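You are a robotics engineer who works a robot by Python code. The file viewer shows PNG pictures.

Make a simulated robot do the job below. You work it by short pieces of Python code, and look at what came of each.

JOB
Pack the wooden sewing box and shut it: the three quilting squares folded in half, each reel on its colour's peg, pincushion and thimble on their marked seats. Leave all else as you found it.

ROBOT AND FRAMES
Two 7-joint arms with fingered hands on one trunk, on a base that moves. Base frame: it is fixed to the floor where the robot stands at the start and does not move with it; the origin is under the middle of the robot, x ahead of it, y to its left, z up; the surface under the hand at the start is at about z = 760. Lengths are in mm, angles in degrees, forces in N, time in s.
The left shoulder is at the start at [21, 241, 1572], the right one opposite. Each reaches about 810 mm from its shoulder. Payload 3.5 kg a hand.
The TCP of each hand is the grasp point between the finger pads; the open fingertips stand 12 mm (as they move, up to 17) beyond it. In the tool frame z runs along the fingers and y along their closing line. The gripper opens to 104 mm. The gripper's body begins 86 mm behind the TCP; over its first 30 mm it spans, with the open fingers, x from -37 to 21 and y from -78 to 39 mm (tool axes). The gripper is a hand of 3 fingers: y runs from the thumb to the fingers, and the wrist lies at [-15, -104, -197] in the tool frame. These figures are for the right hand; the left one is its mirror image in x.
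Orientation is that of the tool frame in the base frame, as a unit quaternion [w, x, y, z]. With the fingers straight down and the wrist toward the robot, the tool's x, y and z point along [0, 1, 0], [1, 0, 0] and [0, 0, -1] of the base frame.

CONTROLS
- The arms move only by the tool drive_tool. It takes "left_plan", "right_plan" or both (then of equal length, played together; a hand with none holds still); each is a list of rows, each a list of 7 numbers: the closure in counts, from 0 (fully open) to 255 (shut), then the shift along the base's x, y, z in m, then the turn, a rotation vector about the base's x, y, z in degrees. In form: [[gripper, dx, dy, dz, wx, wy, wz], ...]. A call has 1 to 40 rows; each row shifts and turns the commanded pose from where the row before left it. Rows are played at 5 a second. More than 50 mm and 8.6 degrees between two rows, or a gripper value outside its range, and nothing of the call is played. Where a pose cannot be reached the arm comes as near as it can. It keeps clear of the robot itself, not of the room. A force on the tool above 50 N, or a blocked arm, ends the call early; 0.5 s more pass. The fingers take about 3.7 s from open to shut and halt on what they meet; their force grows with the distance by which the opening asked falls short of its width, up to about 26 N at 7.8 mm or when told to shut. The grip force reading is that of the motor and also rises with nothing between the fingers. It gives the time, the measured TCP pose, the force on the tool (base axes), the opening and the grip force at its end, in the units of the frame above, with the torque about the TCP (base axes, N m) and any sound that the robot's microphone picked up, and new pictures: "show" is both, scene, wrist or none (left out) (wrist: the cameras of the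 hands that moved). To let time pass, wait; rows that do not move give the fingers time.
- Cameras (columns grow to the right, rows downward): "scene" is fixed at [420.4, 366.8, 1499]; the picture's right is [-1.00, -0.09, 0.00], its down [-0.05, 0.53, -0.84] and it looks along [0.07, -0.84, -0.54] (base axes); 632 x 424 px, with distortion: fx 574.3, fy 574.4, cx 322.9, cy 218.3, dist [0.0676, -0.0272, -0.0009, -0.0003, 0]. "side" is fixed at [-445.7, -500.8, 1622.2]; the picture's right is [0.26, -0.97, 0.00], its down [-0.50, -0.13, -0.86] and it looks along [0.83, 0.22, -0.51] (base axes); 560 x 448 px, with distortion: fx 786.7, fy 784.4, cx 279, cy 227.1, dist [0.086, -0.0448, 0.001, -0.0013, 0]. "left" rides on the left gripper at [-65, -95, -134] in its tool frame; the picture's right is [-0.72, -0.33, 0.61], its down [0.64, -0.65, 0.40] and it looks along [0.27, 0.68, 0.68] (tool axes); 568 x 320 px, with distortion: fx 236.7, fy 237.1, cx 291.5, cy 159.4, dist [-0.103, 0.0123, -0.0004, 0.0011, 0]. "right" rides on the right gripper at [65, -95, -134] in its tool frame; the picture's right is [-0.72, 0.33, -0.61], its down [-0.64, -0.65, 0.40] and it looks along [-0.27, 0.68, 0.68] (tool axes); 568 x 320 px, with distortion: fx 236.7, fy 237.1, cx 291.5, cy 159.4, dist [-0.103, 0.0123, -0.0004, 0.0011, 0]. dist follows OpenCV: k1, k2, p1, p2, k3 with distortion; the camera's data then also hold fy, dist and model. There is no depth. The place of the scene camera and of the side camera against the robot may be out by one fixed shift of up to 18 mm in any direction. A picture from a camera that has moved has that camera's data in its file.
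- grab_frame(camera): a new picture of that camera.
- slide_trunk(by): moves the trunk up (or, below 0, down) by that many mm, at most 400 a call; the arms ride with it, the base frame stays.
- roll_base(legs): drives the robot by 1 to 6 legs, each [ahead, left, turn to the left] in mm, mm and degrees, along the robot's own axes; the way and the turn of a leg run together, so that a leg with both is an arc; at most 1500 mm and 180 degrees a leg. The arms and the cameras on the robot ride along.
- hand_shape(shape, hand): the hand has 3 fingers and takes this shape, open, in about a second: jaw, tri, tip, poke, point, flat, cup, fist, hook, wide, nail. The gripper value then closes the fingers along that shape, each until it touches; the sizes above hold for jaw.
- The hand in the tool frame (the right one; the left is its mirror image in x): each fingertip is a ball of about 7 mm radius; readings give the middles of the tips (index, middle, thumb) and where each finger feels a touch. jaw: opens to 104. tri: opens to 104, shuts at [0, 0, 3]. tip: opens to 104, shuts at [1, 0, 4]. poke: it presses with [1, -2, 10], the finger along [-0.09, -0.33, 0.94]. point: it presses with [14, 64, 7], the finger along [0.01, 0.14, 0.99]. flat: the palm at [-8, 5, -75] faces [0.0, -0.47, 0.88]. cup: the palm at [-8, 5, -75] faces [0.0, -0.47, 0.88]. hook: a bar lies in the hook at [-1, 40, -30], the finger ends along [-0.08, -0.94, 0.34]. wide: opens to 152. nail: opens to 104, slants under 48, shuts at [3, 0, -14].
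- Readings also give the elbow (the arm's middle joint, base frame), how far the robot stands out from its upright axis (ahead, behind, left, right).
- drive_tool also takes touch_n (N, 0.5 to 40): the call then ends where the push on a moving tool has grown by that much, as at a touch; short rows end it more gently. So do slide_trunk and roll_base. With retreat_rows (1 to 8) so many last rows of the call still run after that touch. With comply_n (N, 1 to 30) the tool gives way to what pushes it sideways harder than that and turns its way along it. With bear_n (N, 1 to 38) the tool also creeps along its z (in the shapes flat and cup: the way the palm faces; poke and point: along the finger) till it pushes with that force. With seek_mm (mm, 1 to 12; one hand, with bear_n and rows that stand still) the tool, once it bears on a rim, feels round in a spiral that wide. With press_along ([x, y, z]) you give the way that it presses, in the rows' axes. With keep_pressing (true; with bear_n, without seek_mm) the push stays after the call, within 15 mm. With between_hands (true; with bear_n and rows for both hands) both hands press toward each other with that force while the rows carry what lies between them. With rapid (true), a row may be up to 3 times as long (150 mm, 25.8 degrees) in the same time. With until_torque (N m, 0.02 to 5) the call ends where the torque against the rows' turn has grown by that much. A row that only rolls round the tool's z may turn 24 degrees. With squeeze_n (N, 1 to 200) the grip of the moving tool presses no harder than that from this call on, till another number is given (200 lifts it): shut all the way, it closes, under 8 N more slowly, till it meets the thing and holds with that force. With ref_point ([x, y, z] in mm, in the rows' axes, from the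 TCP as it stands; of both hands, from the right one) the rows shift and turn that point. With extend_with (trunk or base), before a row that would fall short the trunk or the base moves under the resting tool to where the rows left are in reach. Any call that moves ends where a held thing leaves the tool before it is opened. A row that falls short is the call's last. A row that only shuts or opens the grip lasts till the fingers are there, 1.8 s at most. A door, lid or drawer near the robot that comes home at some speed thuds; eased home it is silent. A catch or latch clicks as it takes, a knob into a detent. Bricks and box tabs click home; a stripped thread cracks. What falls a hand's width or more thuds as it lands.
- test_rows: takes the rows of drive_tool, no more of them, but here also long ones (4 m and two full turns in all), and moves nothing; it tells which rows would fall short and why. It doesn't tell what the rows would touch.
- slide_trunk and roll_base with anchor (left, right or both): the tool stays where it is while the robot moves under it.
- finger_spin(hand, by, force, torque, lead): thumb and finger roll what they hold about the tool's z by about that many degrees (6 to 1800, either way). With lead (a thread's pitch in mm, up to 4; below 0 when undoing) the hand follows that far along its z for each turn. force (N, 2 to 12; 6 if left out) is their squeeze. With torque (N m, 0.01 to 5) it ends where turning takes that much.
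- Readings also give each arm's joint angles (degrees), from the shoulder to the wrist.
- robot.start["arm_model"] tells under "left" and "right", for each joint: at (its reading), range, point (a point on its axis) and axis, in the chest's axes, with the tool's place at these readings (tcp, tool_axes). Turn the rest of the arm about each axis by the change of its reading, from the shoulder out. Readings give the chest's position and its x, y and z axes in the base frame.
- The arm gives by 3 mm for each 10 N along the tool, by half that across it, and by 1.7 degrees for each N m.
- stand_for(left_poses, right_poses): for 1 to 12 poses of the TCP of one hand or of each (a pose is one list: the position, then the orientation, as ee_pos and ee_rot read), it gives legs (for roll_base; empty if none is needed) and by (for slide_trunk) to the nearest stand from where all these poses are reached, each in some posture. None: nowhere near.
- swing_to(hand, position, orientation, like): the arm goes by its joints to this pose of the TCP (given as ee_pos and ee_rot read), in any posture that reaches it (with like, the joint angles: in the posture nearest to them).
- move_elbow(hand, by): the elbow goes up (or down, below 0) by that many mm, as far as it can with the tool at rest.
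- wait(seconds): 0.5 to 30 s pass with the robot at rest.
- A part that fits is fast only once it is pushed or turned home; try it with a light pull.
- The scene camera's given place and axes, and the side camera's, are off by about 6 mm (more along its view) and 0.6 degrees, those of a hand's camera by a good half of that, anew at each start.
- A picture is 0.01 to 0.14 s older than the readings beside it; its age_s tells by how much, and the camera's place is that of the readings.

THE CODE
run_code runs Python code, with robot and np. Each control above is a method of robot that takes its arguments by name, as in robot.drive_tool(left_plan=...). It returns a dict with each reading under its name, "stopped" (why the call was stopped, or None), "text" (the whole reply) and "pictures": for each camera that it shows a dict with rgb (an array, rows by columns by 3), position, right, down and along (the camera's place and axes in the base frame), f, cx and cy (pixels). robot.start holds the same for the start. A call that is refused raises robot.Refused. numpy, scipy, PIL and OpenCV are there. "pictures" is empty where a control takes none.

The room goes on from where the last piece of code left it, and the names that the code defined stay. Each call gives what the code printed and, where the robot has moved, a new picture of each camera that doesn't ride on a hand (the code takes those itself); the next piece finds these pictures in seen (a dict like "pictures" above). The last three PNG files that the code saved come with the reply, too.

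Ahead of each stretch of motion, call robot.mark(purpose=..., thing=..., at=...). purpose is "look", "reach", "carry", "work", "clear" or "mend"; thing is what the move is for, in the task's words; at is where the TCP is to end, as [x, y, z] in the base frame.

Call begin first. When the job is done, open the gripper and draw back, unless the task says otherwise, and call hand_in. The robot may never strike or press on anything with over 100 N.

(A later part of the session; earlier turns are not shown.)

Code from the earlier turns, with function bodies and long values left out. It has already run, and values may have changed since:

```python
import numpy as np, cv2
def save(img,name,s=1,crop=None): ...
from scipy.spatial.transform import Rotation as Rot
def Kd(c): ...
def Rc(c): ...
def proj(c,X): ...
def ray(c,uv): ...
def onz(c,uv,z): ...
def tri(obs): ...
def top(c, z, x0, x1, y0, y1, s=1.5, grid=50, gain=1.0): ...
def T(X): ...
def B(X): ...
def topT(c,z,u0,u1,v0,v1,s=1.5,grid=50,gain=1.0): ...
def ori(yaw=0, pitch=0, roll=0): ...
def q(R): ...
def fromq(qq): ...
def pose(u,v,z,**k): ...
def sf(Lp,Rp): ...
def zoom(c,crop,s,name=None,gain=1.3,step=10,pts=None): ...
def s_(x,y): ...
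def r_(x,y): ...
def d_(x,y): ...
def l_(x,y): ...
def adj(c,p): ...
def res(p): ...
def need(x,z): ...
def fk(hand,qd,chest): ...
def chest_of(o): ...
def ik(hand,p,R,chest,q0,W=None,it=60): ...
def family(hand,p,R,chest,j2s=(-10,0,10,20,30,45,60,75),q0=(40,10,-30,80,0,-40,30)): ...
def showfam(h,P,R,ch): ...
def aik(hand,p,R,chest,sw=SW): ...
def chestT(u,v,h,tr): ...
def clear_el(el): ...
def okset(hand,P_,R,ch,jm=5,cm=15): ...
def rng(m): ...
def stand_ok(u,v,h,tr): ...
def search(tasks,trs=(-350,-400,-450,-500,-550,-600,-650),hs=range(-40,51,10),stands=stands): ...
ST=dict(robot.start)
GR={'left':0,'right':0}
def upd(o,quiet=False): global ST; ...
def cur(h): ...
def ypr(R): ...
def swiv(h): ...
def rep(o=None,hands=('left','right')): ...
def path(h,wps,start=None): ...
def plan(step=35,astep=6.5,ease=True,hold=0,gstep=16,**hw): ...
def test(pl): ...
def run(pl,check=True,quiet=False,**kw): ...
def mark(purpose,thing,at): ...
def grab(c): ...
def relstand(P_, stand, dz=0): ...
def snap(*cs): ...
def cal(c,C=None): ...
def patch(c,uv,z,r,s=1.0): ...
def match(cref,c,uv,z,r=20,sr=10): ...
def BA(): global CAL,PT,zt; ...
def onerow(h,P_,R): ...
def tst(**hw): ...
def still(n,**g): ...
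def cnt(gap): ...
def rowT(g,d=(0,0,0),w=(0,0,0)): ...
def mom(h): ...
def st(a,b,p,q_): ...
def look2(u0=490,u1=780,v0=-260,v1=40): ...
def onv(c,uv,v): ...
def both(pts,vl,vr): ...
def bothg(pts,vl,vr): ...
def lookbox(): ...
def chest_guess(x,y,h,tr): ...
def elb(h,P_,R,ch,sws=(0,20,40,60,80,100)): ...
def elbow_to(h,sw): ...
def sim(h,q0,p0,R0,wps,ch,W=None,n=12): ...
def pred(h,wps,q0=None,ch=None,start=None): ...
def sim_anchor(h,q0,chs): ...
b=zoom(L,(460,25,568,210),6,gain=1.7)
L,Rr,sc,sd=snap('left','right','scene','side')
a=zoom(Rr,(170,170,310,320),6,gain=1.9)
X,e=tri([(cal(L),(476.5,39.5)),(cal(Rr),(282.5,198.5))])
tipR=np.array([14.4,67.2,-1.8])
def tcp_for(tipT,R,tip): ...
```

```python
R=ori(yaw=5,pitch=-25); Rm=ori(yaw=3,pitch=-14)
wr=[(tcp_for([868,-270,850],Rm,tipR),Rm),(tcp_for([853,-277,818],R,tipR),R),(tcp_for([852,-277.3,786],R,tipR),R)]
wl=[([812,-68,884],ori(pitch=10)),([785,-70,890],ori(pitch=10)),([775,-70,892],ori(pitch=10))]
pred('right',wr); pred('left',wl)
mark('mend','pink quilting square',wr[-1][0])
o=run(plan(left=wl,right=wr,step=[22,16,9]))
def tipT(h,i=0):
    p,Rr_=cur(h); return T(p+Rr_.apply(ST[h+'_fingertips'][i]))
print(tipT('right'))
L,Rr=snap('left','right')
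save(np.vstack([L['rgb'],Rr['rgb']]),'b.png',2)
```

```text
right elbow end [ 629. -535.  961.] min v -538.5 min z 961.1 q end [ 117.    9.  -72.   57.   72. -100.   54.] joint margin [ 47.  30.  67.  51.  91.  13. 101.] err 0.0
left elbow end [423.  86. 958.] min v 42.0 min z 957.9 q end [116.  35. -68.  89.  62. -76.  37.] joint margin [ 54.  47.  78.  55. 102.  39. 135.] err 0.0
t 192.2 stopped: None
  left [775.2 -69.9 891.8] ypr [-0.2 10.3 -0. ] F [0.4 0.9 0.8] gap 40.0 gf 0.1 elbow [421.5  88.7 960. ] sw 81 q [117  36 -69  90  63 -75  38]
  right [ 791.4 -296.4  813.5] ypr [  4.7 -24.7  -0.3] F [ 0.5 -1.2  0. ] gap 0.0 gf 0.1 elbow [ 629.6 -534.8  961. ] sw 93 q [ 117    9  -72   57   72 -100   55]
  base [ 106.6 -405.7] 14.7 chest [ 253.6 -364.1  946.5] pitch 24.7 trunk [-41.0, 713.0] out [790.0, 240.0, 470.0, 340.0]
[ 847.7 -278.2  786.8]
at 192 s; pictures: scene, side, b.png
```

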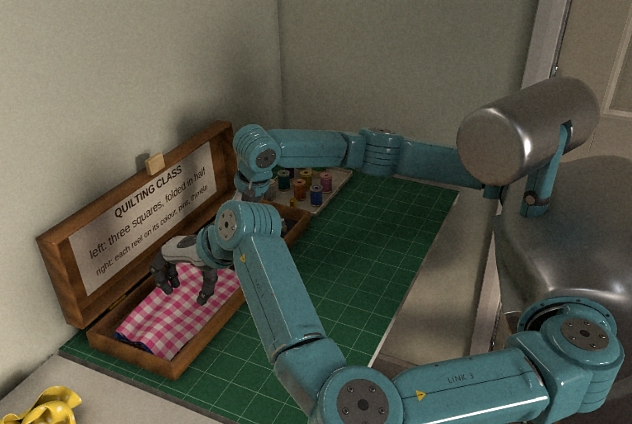

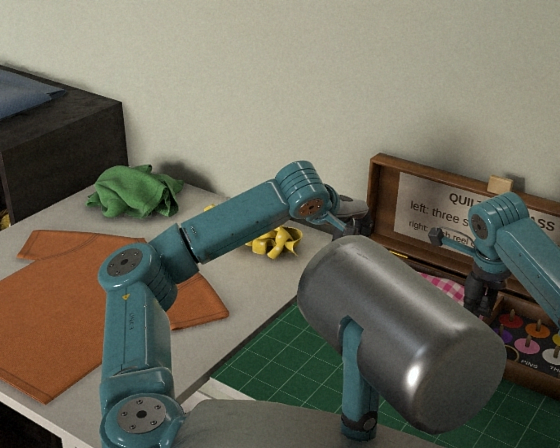

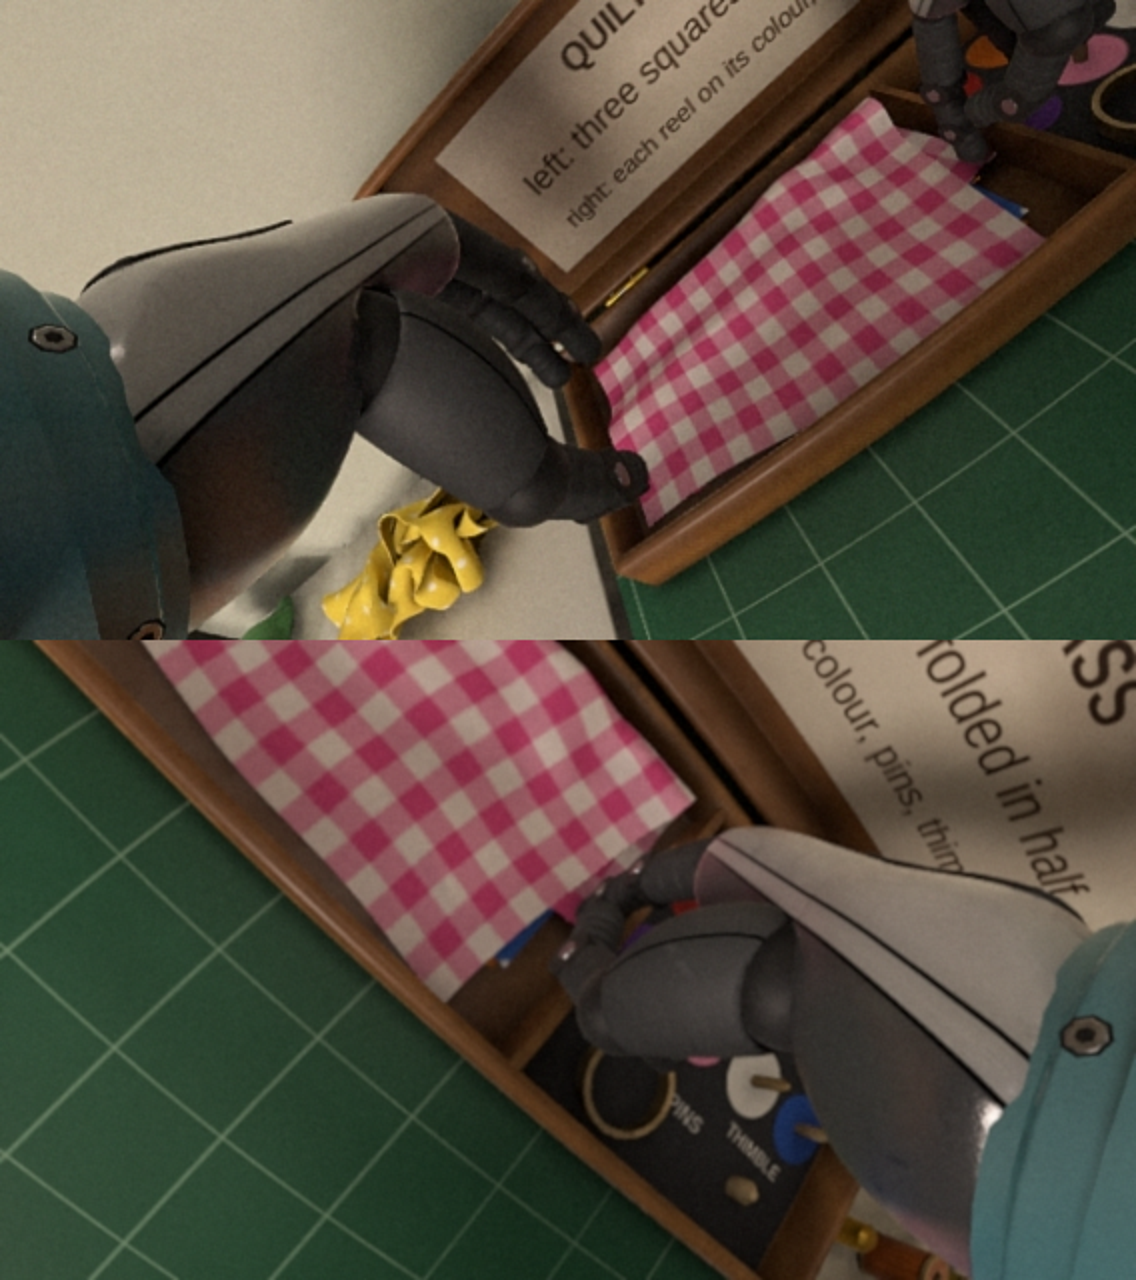

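```python
print(ST['right_fingertips'])
rows=[rowT(0,(4,1,-2)),rowT(0,(0,0,-3)),rowT(0),rowT(0),rowT(0)]
o=run(dict(right_plan=rows),bear_n=4,press_along=[0,0,-1])
print(tipT('right'),ST['right_mean force'],mom('right'))
print([l for l in o['text'].split('\n') if 'touch' in l or 'feel' in l])
L,Rr=snap('left','right')
save(zoom(L,(420,20,568,150),7,gain=1.9),'a.png',1); save(zoom(Rr,(200,60,360,230),6,gain=1.7),'b.png',1)
```

```text
[[13.7, 63.5, 0.1], [-9.1, -7.2, -56.7], [18.4, 29.9, -27.5]]
t 193.3 stopped: None
  left [774.8 -70.4 892.1] ypr [-0.2 10.2 -0.1] F [0.4 1.  0.8] gap 40.0 gf 0.1 elbow [421.7  87.8 960. ] sw 81 q [117  36 -69  90  63 -75  38]
  right [ 795.8 -295.4  804. ] ypr [  4.7 -24.4  -0.2] F [ 0.1 -1.6  3.8] gap 0.0 gf 0.2 elbow [ 629.3 -533.8  956. ] sw 92 q [116   9 -72  56  71 -99  54]
  base [ 106.6 -405.7] 14.7 chest [ 253.3 -364.2  946.6] pitch 24.7 trunk [-41.0, 713.0] out [790.0, 240.0, 470.0, 340.0]
[ 850.6 -277.5  778.8] [-0.24, -1.03, 2.99] [ 0.26 -0.11  0.02]
[]
at 193 s; pictures: scene, side, a.png, b.png
```

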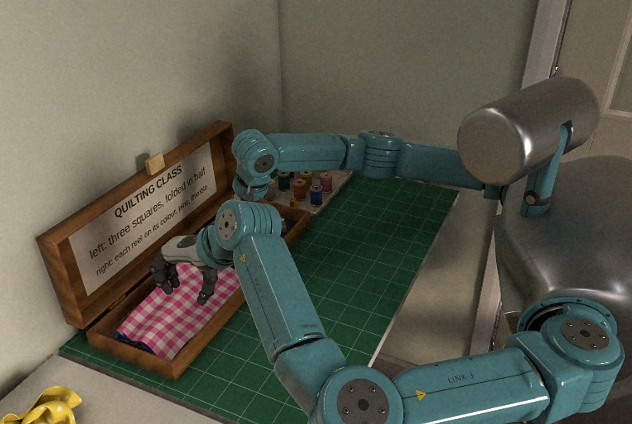

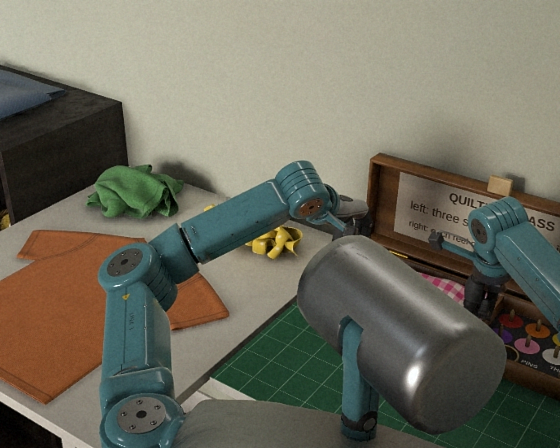

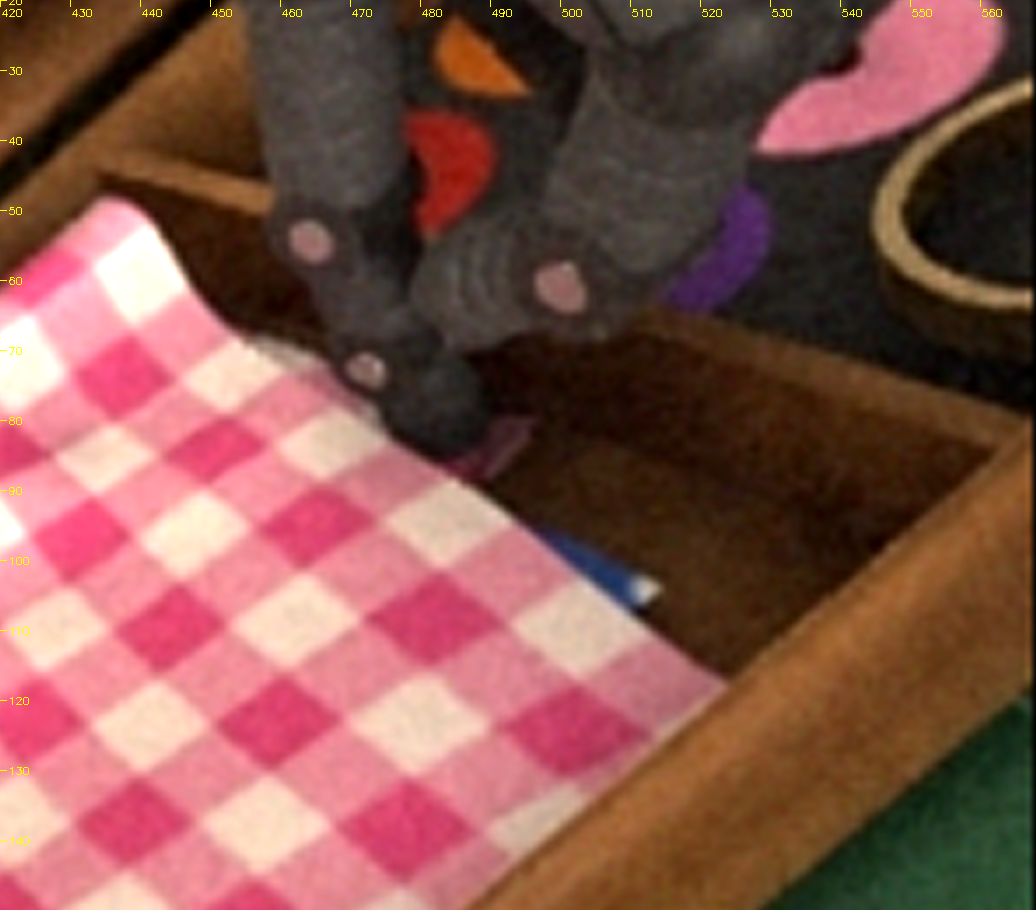

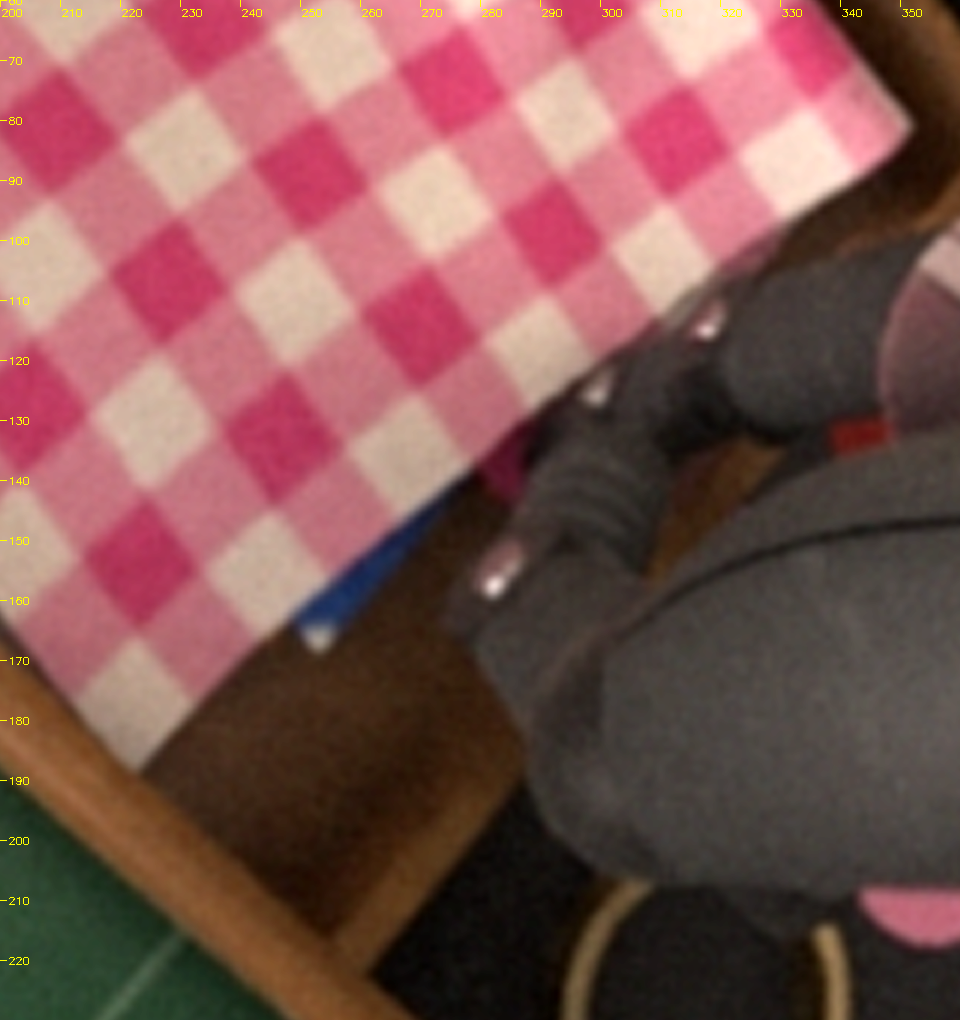

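```python
mark('mend','pink quilting square',[735,-290,804])
rows=[rowT(0,(-2,0,0))]+[rowT(0,(-5,0.25,0))]*6
o=run(dict(right_plan=rows),bear_n=4.5,press_along=[0,0,-1])
print(tipT('right'),mom('right'))
L,Rr=snap('left','right')
save(np.vstack([L['rgb'],Rr['rgb']]),'c.png',2)
save(zoom(L,(420,20,568,150),7,gain=1.9),'a.png',1)
```

```text
t 195.3 stopped: None
  left [774.8 -70.2 892.2] ypr [-0.2 10.2 -0.1] F [0.6 0.6 0.7] gap 40.0 gf 0.0 elbow [421.7  87.8 960. ] sw 81 q [117  36 -69  90  63 -75  38]
  right [ 764.2 -293.8  801.5] ypr [  4.6 -24.   -0.1] F [ 2.1 -0.8  4.5] gap 0.0 gf 0.0 elbow [ 632.7 -551.8  946. ] sw 93 q [ 114   12  -72   69   71 -101   62]
  base [ 106.6 -405.7] 14.7 chest [ 253.3 -364.2  946.6] pitch 24.7 trunk [-41.0, 713.0] out [790.0, 240.0, 470.0, 350.0]
[ 820.5 -275.6  775.9] [ 0.25 -0.21  0.  ]
at 195 s; pictures: scene, side, c.png, a.png
```

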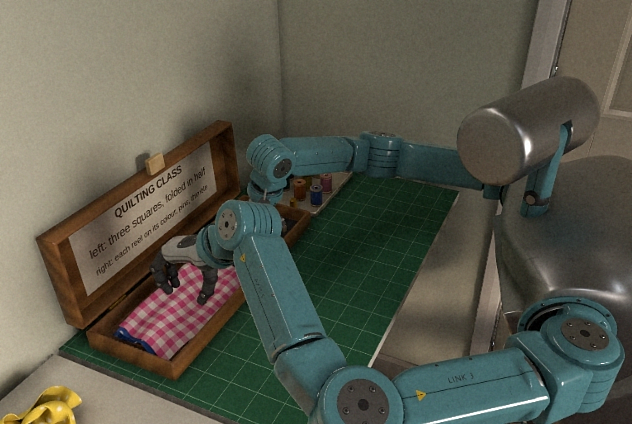

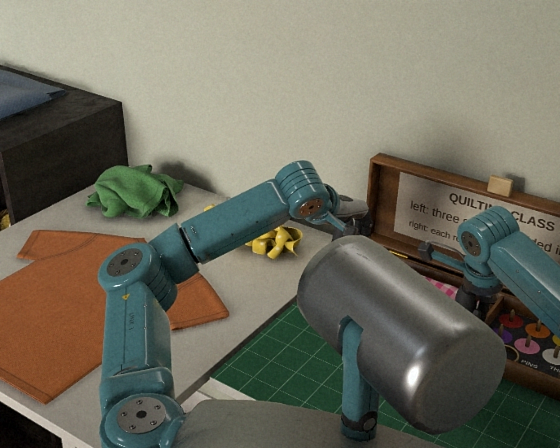

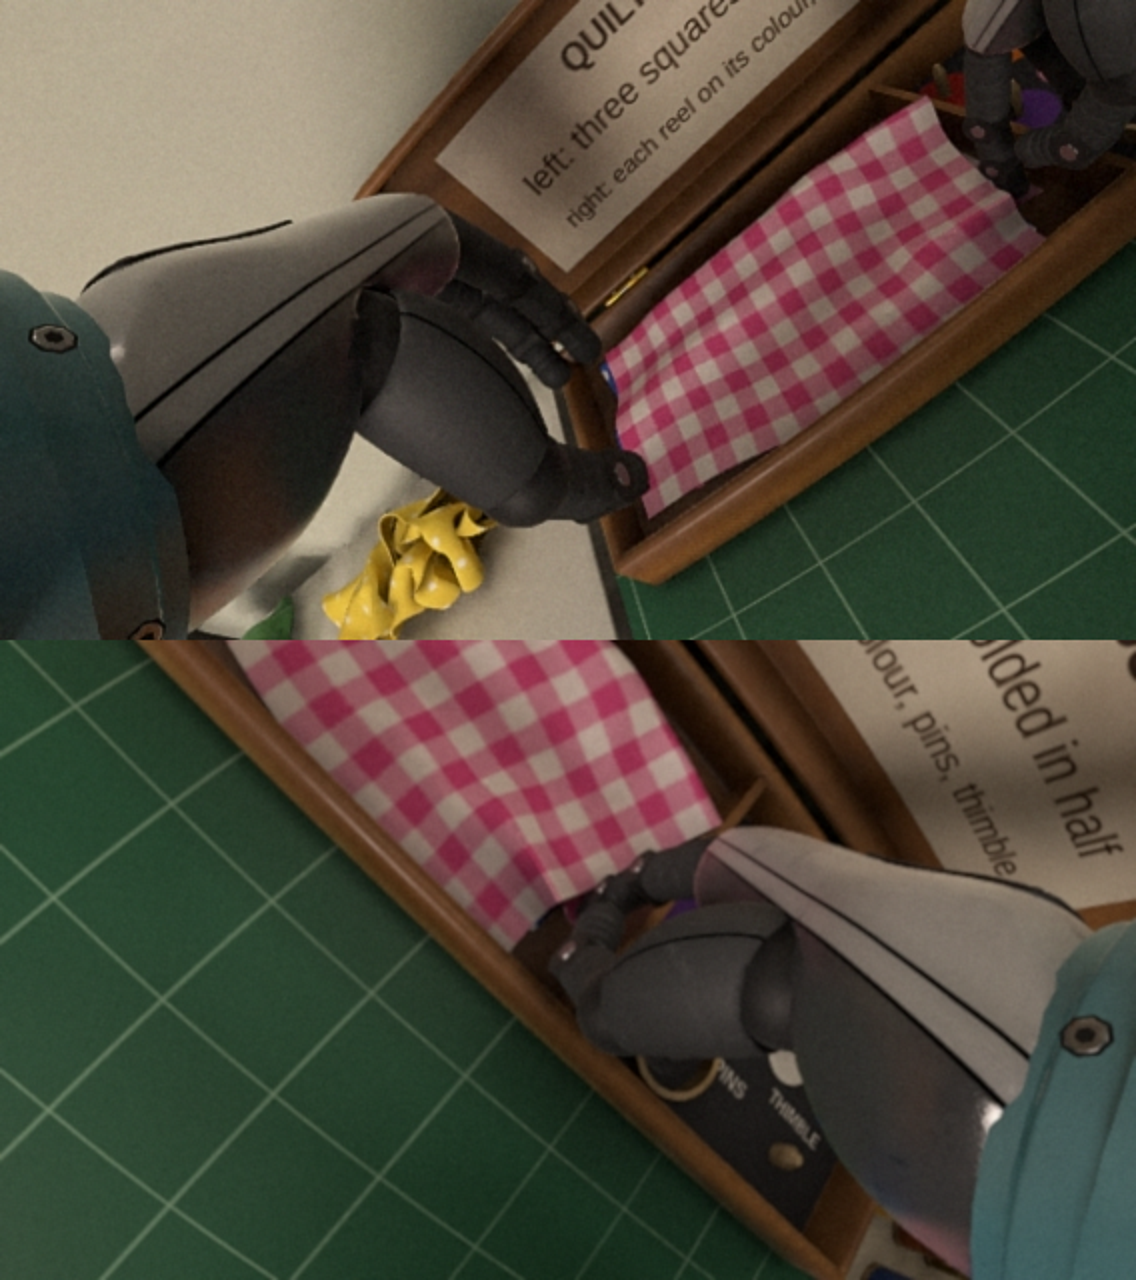

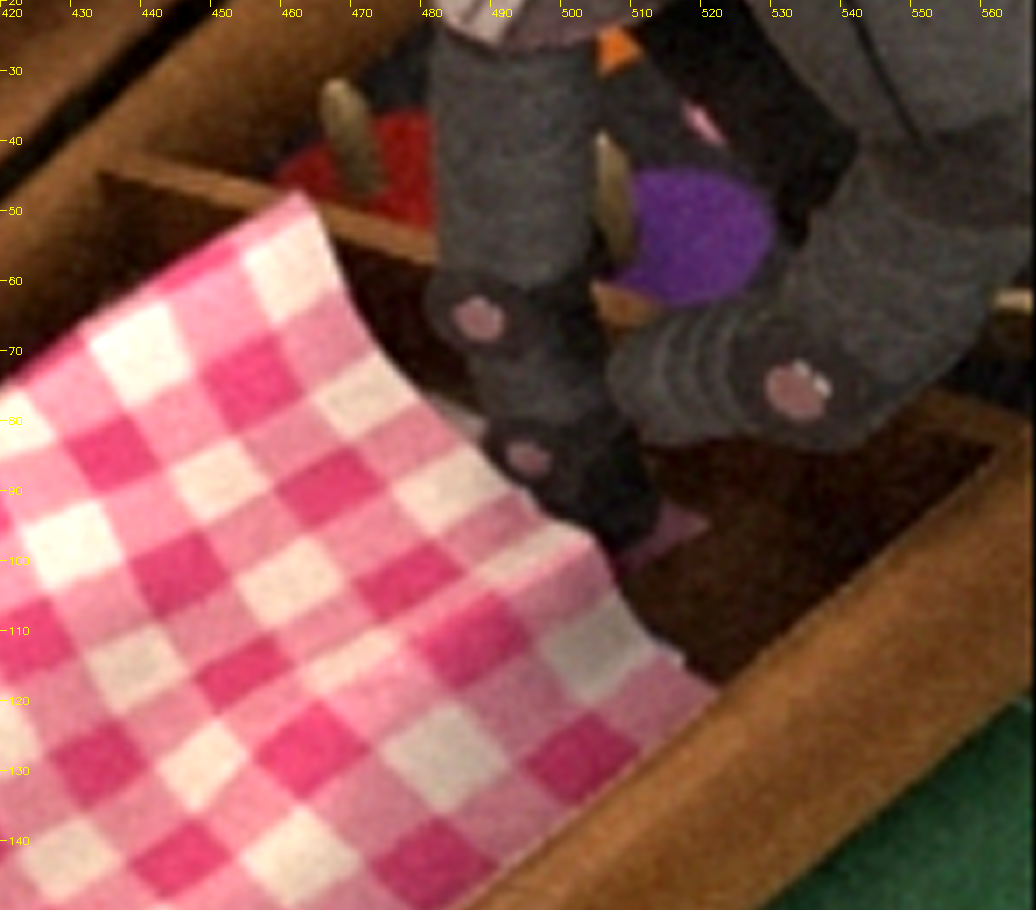

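```python
save(zoom(Rr,(180,20,380,180),5,gain=1.7),'b.png',1)
save(topT(cal(L),792,750,960,-330,20,3,gain=1.5),'c.png',1)
for z in (773,778): print(T(onz(cal(L),(521.5,94.5),z)).round(1),T(onz(cal(L),(517.5,114),z)).round(1))
for a,b in [((505,113),(258,137)),((498,98),(268,118)),((485,90),(289,119))]:
    pass
```

```text
[[ 810.3 -282.9  773. ]] [[ 796.6 -262.4  773. ]]
[[ 807.  -279.7  778. ]] [[ 793.6 -259.6  778. ]]
at 195 s; pictures: b.png, c.png
```

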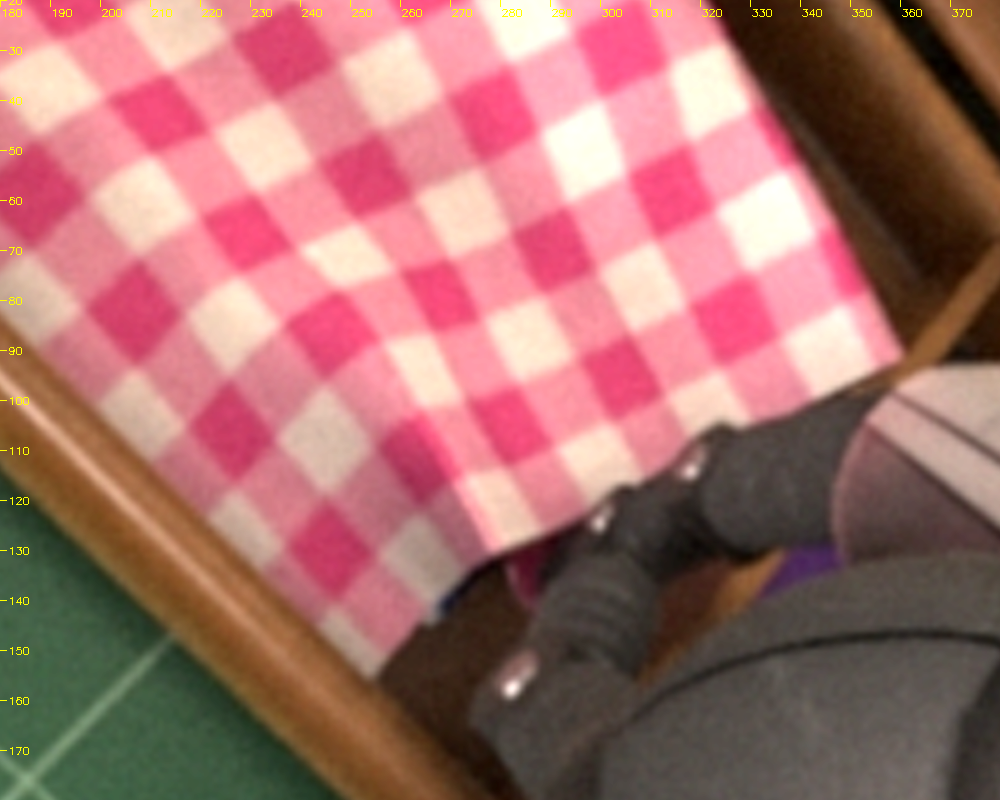

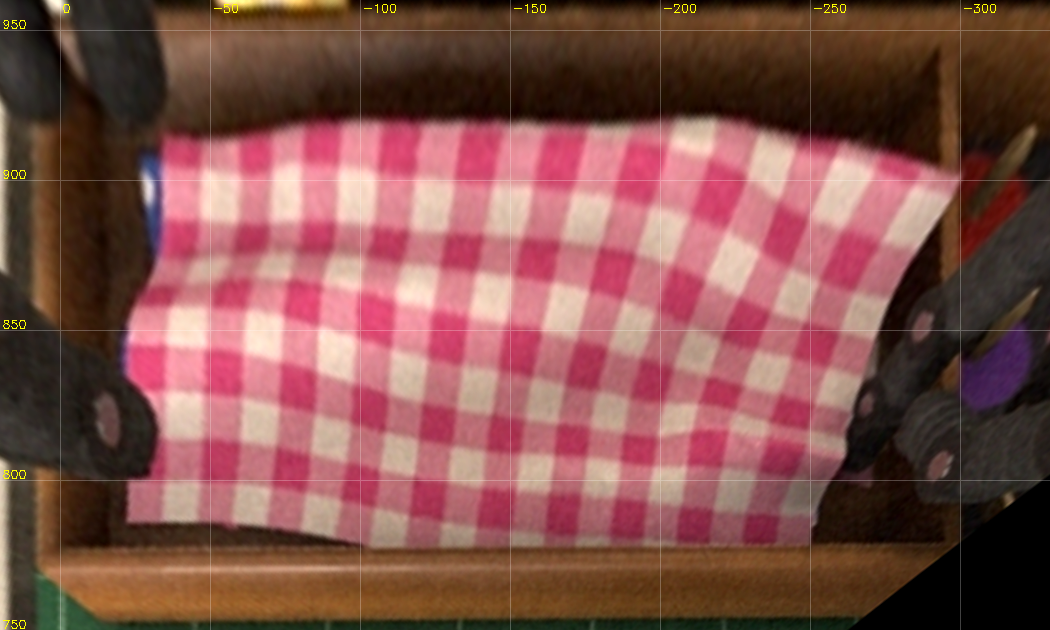

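```python
tipR=np.array(ST['right_fingertips'][0]); tipL=np.array([-13.7,63.5,0.1])
t0=tipT('right'); print(t0,tipR)
# stereo on checks of the top layer
pairs={'b5 edge':((498,98),(278,121)),'b7 edge':((485,90),(300,113)),'b9 edge':((473,77),(321,103)),'b11 edge':((460,58),(346,90)),
       'b3 c3':((482,128),(244,108)),'b5 c3':((467,114),(263,93)),'b7 c3':((464,104),(285,87)),'b9 c3':((451,88),(307,76)),'b11 c3':((440,70),(334,62)),'b7 c5':((441,116),(273,61)),'b9 c5':((428,98),(297,50))}
for k,(a,b) in pairs.items():
    X,e=tri([(cal(L),a),(cal(Rr),b)]); print(k,T(X).round(1),np.round(e,1).tolist())
RL=ori(yaw=-40,pitch=-3); RR=ori(yaw=25,pitch=-24)
def camT(h,P,R): return P+T(R.apply([65 if h=='right' else -65,-95,-134]))
for tl in ([838,-228,795],[872,-232,795]):
    P=tcp_for(tl,RL,tipL); Q=tcp_for(t0,RR,tipR)
    print(P.round(),Q.round(),camT('left',P,RL).round(),camT('right',Q,RR).round(),tst(left=(P,RL),right=(Q,RR)))
pred('left',[(tcp_for([838,-228,815],RL,tipL),RL),(tcp_for([872,-232,795],RL,tipL),RL)]); pred('right',[(Q,RR)])
```

```text
[ 820.5 -275.6  775.9] [13.7 63.   0. ]
b5 edge [ 807.9 -252.6  800.2] [[-2.3, -0.7], [-1.0, 2.4]]
b7 edge [ 835.  -262.5  787.3] [[-1.8, -0.6], [-1.0, 1.9]]
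b9 edge [ 856.7 -269.5  790.1] [[-1.3, -0.6], [-0.9, 1.4]]
b11 edge [ 874.2 -274.5  807. ] [[-0.5, -0.3], [-0.5, 0.6]]
b3 c3 [ 803.2 -227.4  784. ] [[-0.7, -0.2], [-0.3, 0.8]]
b5 c3 [ 821.2 -228.9  791.3] [[-0.1, -0.1], [-0.1, 0.2]]
b7 c3 [ 839.3 -238.2  788.1] [[-2.5, -1.2], [-1.7, 2.9]]
b9 c3 [ 859.2 -243.5  796.7] [[-1.1, -0.6], [-0.9, 1.3]]
b11 c3 [ 878.  -249.9  811.1] [[-1.3, -0.9], [-1.4, 1.7]]
b7 c5 [ 849.5 -215.4  785.2] [[-2.3, -1.3], [-1.8, 2.9]]
b9 c5 [ 871.3 -221.6  795. ] [[-0.5, -0.3], [-0.4, 0.6]]
[ 798. -177.  798.] [ 774. -312.  802.] [ 689. -170.  937.] [ 717. -267.  963.] every row is in reach
[ 832. -181.  798.] [ 774. -312.  802.] [ 723. -174.  937.] [ 717. -267.  963.] every row is in reach
left elbow end [502. -50. 946.] min v -49.7 min z 944.0 q end [114.   5. -69.  40.  86. -71. -22.] joint margin [ 53.  28.  78.  38.  78.  41. 138.] err 0.0
right elbow end [ 634. -566.  945.] min v -565.9 min z 945.1 q end [114.  15. -71.  68.  74. -97.  40.] joint margin [ 56.  36.  75.  66.  90.  14. 111.] err 0.0
at 195 s; pictures: scene, side
```

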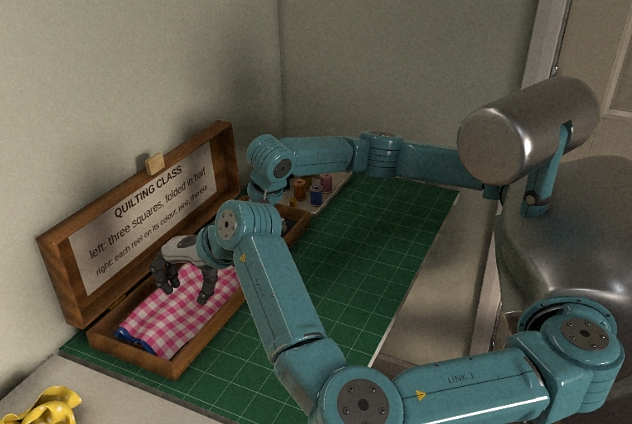

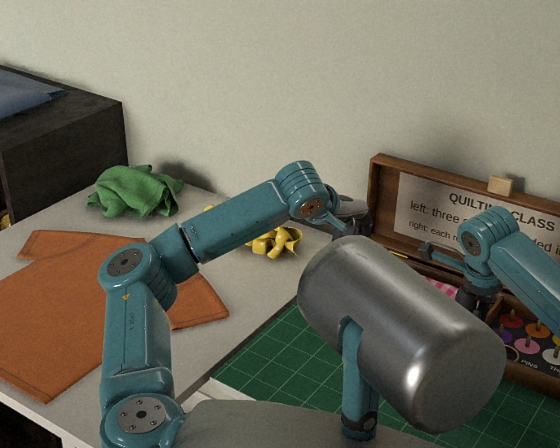

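```python
RL=ori(yaw=-40,pitch=-6); print(tst(left=(tcp_for([882,-232,788],RL,tipL),RL)))
mark('mend','pink quilting square',tcp_for([845,-231,790],RL,tipL))
o=upd(robot.hand_shape(shape='point',hand='left')); GR['left']=0
R1=ori(yaw=-24,pitch=0); Ra=ori(yaw=16,pitch=-24); Rb=ori(yaw=23,pitch=-24)
wl=[(tcp_for([842,-175,850],R1,tipL),R1),(tcp_for([844,-226,815],RL,tipL),RL),(tcp_for([845,-231,796],RL,tipL),RL)]
wr=[(tcp_for(t0,Ra,tipR),Ra),(tcp_for(t0,Rb,tipR),Rb),(tcp_for(t0,RR,tipR),RR)]
pred('left',wl)
pl=plan(left=wl,right=wr,step=[26,16,8],astep=5)
# keep the right fingertip exactly in place: rebuild its rows from the turn alone
p,Rc=cur('right'); tipB=p+Rc.apply(tipR)
for r in pl['right_plan']:
    Rn=Rot.from_rotvec(r[4:],degrees=True)*Rc; pn=tipB-Rn.apply(tipR); r[1:4]=list(map(float,(pn-p)/1000)); p,Rc=pn,Rn
o=run(pl)
print(tipT('left'),tipT('right'))
L,Rr=snap('left','right')
save(np.vstack([L['rgb'],Rr['rgb']]),'c.png',2)
```

```text
every row is in reach
t 197.0 stopped: None
  left [774.8 -70.2 892.4] ypr [-0.2 10.2 -0.1] F [0.7 1.  1.2] gap 0.0 gf 0.1 elbow [421.7  87.8 960. ] sw 81 q [117  36 -69  90  63 -75  38]
  right [ 764.  -293.7  801.7] ypr [  4.7 -24.1  -0.1] F [ 1.6 -0.2  5.1] gap 0.0 gf 0.0 elbow [ 632.7 -551.8  946. ] sw 93 q [ 114   12  -72   69   71 -101   62]
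  base [ 106.6 -405.7] 14.7 chest [ 253.3 -364.2  946.6] pitch 24.7 trunk [-41.0, 713.0] out [800.0, 240.0, 470.0, 350.0]
left elbow end [494. -26. 944.] min v -25.5 min z 943.8 q end [114.  10. -70.  52.  85. -75. -15.] joint margin [ 53.  33.  77.  49.  79.  38. 137.] err 0.0
t 200.1 stopped: None
  left [ 804.6 -180.2  802.8] ypr [-39.8  -6.1   0.1] F [ 0.3 -0.1  0.5] gap 95.9 gf 0.1 elbow [493.8 -26.3 944. ] sw 84 q [114  10 -69  52  84 -75 -15]
  right [ 773.5 -312.1  802. ] ypr [ 25.1 -24.3   0. ] F [ 0.6 -1.1  4.5] gap 95.9 gf 0.0 elbow [ 634.1 -564.1  945. ] sw 89 q [114  15 -70  68  73 -98  39]
  base [ 106.6 -405.7] 14.7 chest [ 252.6 -364.4  948. ] pitch 24.6 trunk [-41.0, 713.0] out [780.0, 240.0, 340.0, 370.0]
[ 844.1 -230.4  796. ] [ 819.6 -276.2  776.5]
at 200 s; pictures: scene, side, c.png
```

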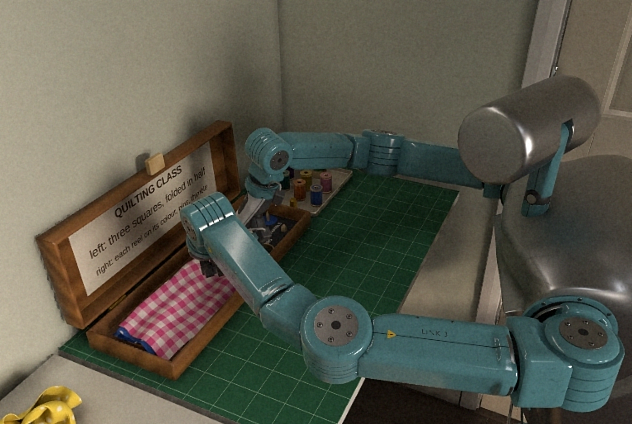

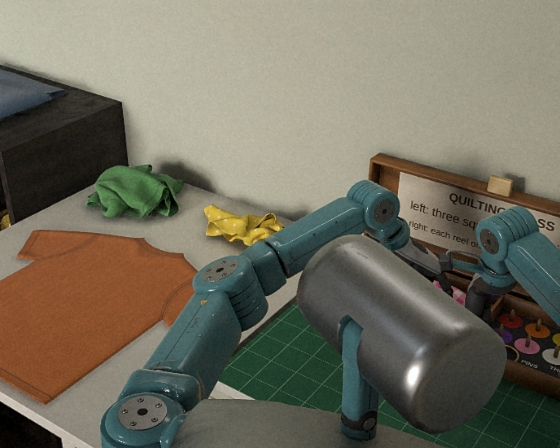

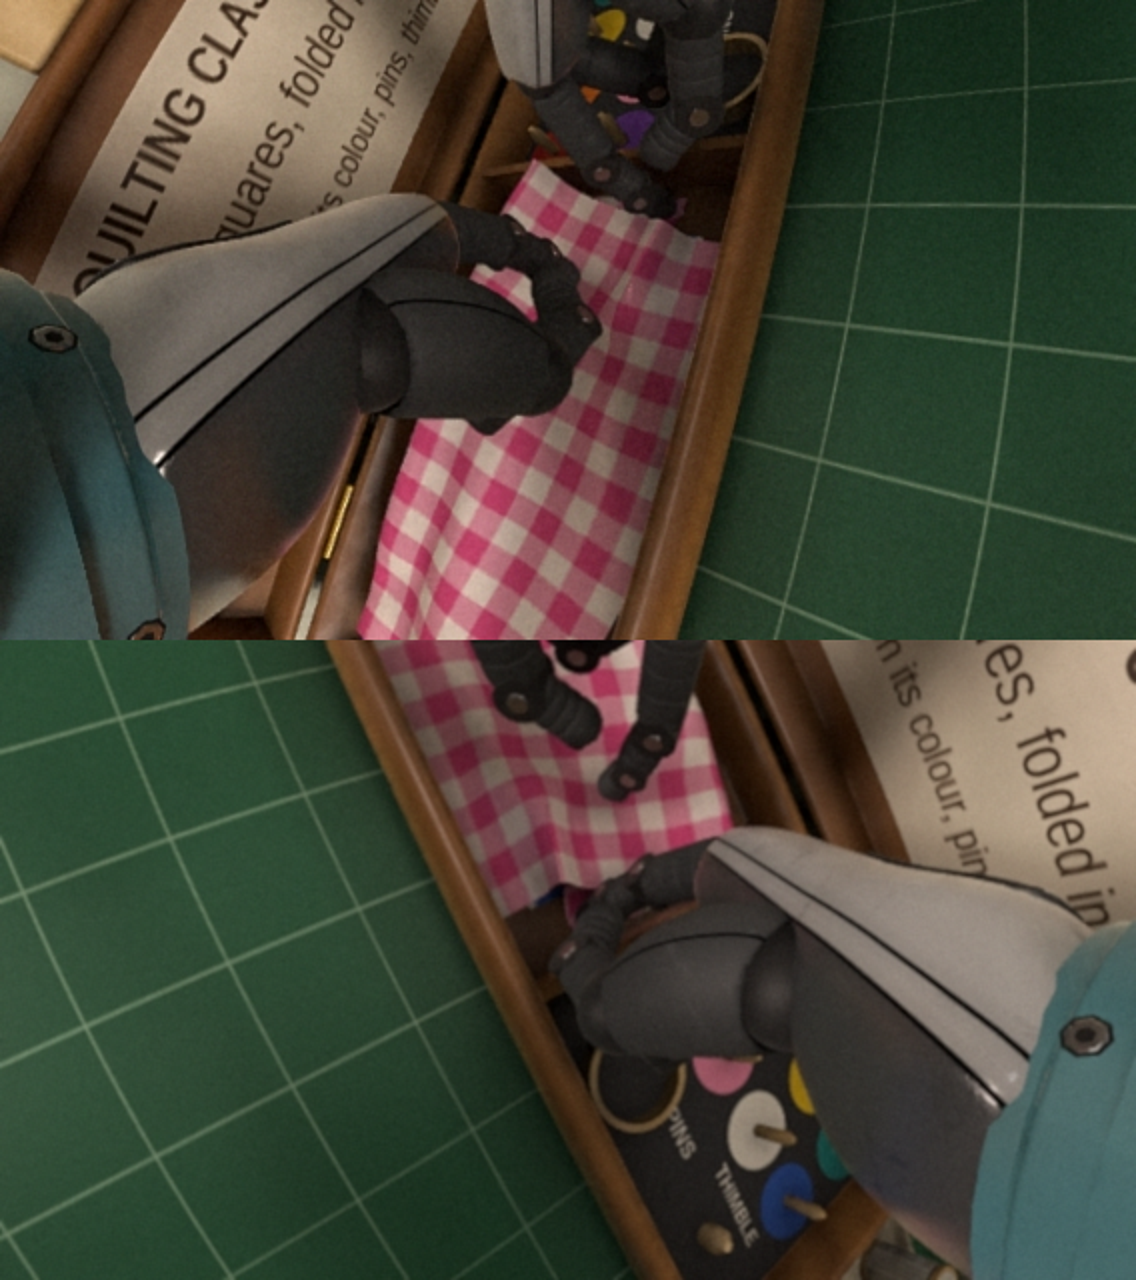

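```python
rows=[rowT(0,(0.5,-0.5,-3)),rowT(0,(0,0,-3)),rowT(0,(0,0,-3)),rowT(0),rowT(0)]
o=run(dict(left_plan=rows))
print(tipT('left'),tipT('right'),ST['left_mean force'],mom('left'))
L,Rr=snap('left','right')
save(zoom(Rr,(180,0,380,160),5,gain=1.7),'b.png',1)
```

```text
t 201.3 stopped: None
  left [ 805.3 -180.5  794.1] ypr [-39.8  -6.1   0.1] F [0.4 0.5 0.1] gap 95.9 gf 0.0 elbow [493.8 -26.3 939. ] sw 84 q [112  10 -70  52  83 -75 -15]
  right [ 773.3 -312.4  801.9] ypr [ 25.1 -24.3   0. ] F [ 0.4 -1.3  4.5] gap 95.9 gf 0.0 elbow [ 634.1 -564.1  945. ] sw 89 q [114  15 -70  68  73 -98  39]
  base [ 106.6 -405.7] 14.7 chest [ 252.6 -364.4  948. ] pitch 24.6 trunk [-41.0, 713.0] out [780.0, 240.0, 340.0, 370.0]
[ 844.8 -230.7  787.3] [ 818.1 -275.3  775.8] [0.48, 0.14, 0.2] [-0.08  0.05 -0.02]
at 201 s; pictures: scene, side, b.png
```

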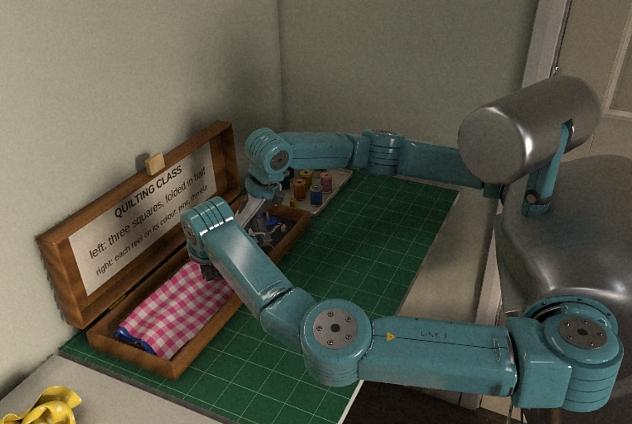

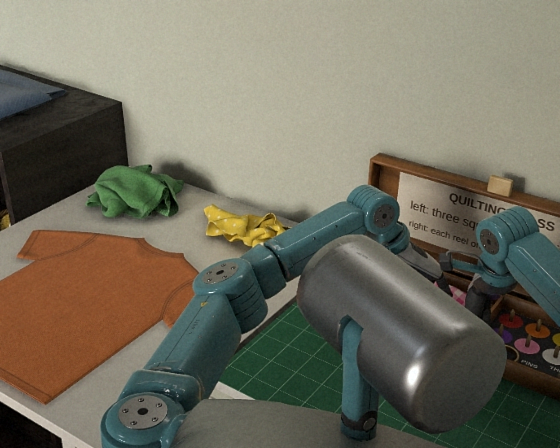

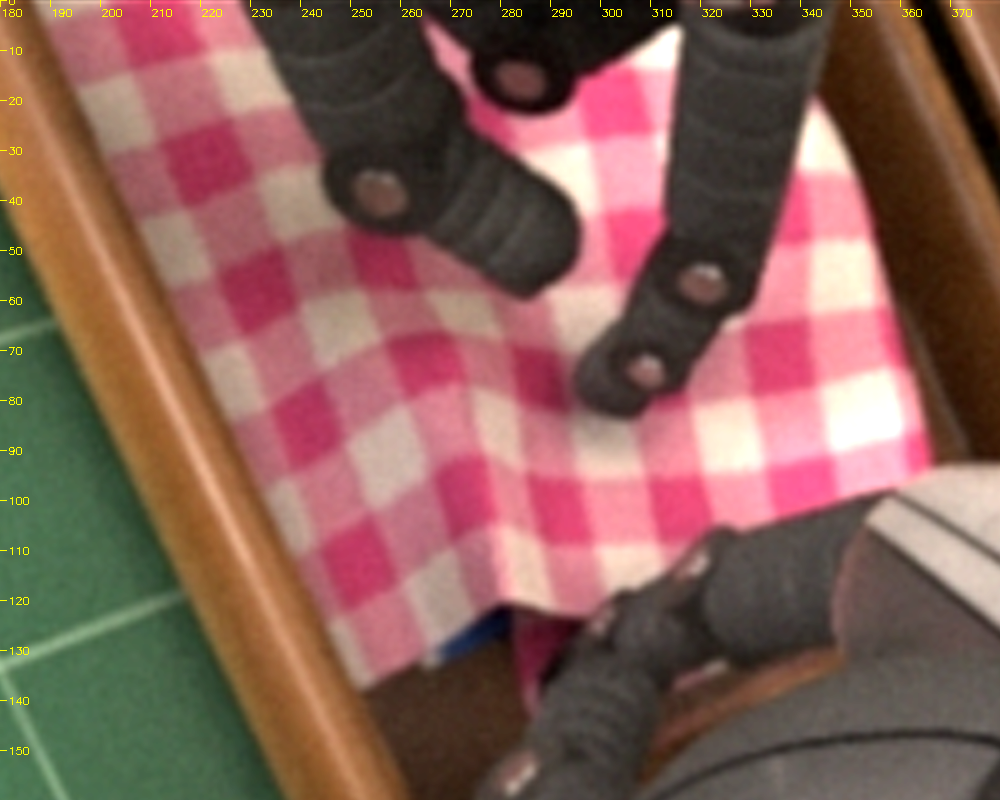

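```python
rows=[rowT(0,(0,0,-2)),rowT(0),rowT(0),rowT(0)]
o=run(dict(left_plan=rows),bear_n=2,press_along=[0,0,-1])
print(tipT('left'),tipT('right'),ST['left_mean force'],mom('left'))
L,Rr=snap('left','right')
save(zoom(Rr,(180,0,380,160),5,gain=1.7),'b.png',1)
```

```text
t 202.5 stopped: None
  left [ 805.3 -180.4  789.2] ypr [-39.8  -6.1   0.1] F [0.8 0.1 0.8] gap 95.9 gf 0.0 elbow [493.5 -25.4 936. ] sw 84 q [112  10 -70  52  83 -74 -15]
  right [ 773.2 -312.4  802.1] ypr [ 25.1 -24.3   0. ] F [ 0.3 -1.7  4.9] gap 0.0 gf 0.1 elbow [ 634.1 -564.1  945. ] sw 89 q [114  15 -70  68  73 -98  39]
  base [ 106.6 -405.7] 14.7 chest [ 252.5 -364.4  948. ] pitch 24.6 trunk [-41.0, 713.0] out [780.0, 240.0, 340.0, 370.0]
[ 844.8 -230.6  782.4] [ 819.4 -275.7  776.7] [0.29, -0.27, 0.61] [-0.02  0.11 -0.02]
at 203 s; pictures: scene, side, b.png
```

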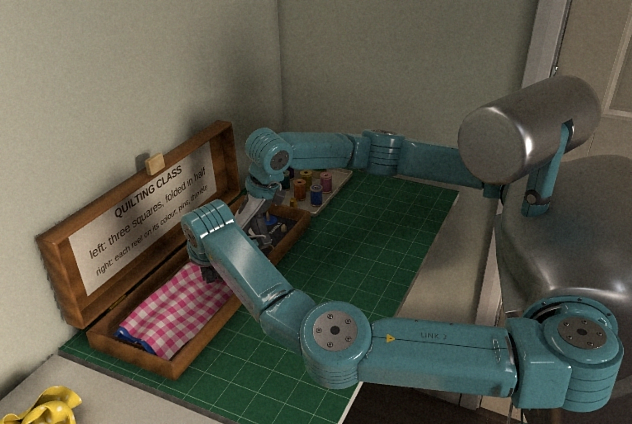

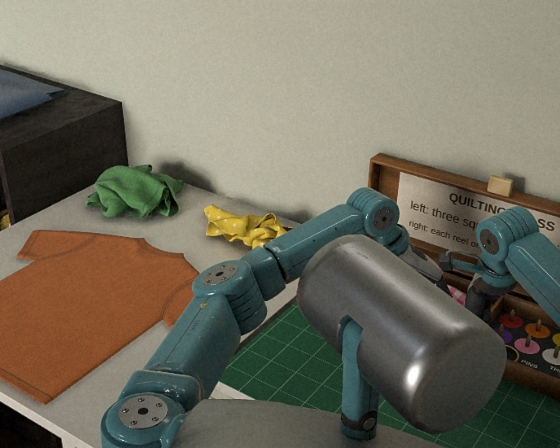

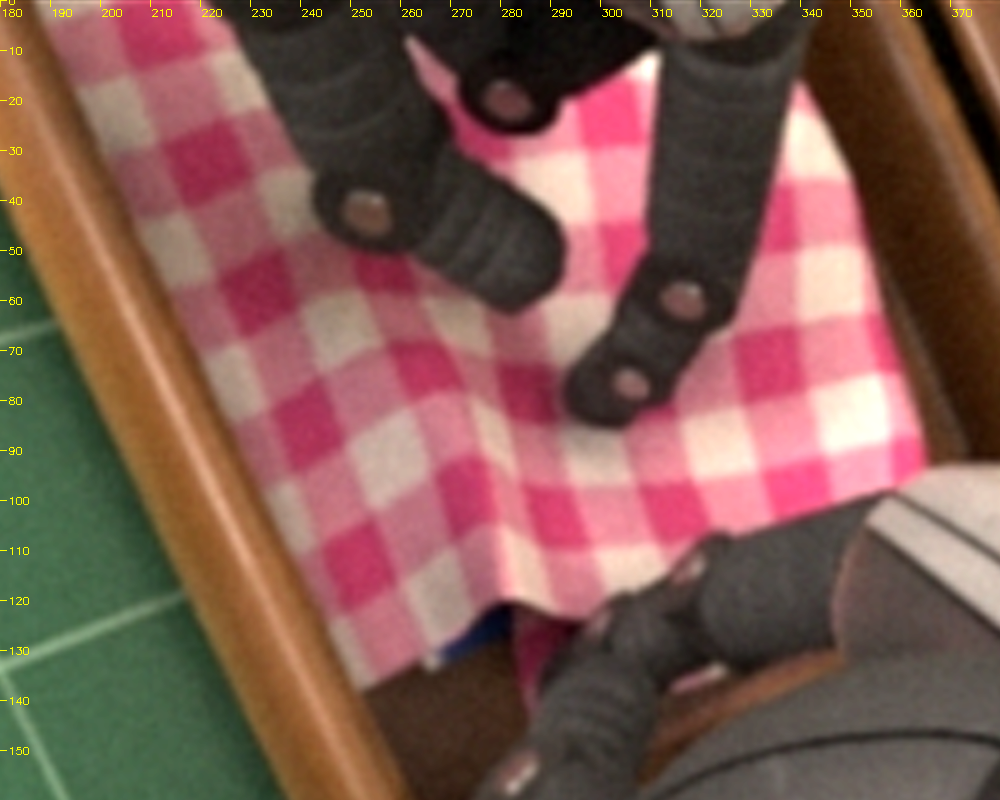

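```python
mark('mend','pink quilting square',[838,-181,789])
rows=[rowT(0,(2,0,-0.5))]+[rowT(0,(4.5,0,0))]*4
o=run(dict(left_plan=rows))
print(tipT('left'),tipT('right'),mom('left'))
L,Rr=snap('left','right')
save(zoom(Rr,(180,0,380,160),5,gain=1.7),'b.png',1)
save(np.vstack([L['rgb'],Rr['rgb']]),'c.png',2)
```

```text
t 204.2 stopped: None
  left [ 825.6 -180.6  788.5] ypr [-39.8  -6.1  -0. ] F [-0.5  0.   0.8] gap 95.9 gf 0.1 elbow [503. -57. 944.] sw 82 q [114   4 -69  39  84 -74 -22]
  right [ 773.  -312.1  802. ] ypr [ 25.2 -24.4  -0. ] F [ 0.3 -1.   4.5] gap 0.0 gf 0.0 elbow [ 634.1 -564.1  944. ] sw 89 q [114  15 -70  68  73 -98  39]
  base [ 106.6 -405.7] 14.7 chest [ 252.5 -364.3  948. ] pitch 24.6 trunk [-41.0, 713.0] out [800.0, 240.0, 310.0, 370.0]
[ 864.4 -230.6  781.3] [ 819.1 -275.4  776.5] [-0.07 -0.02 -0.03]
at 204 s; pictures: scene, side, b.png, c.png
```

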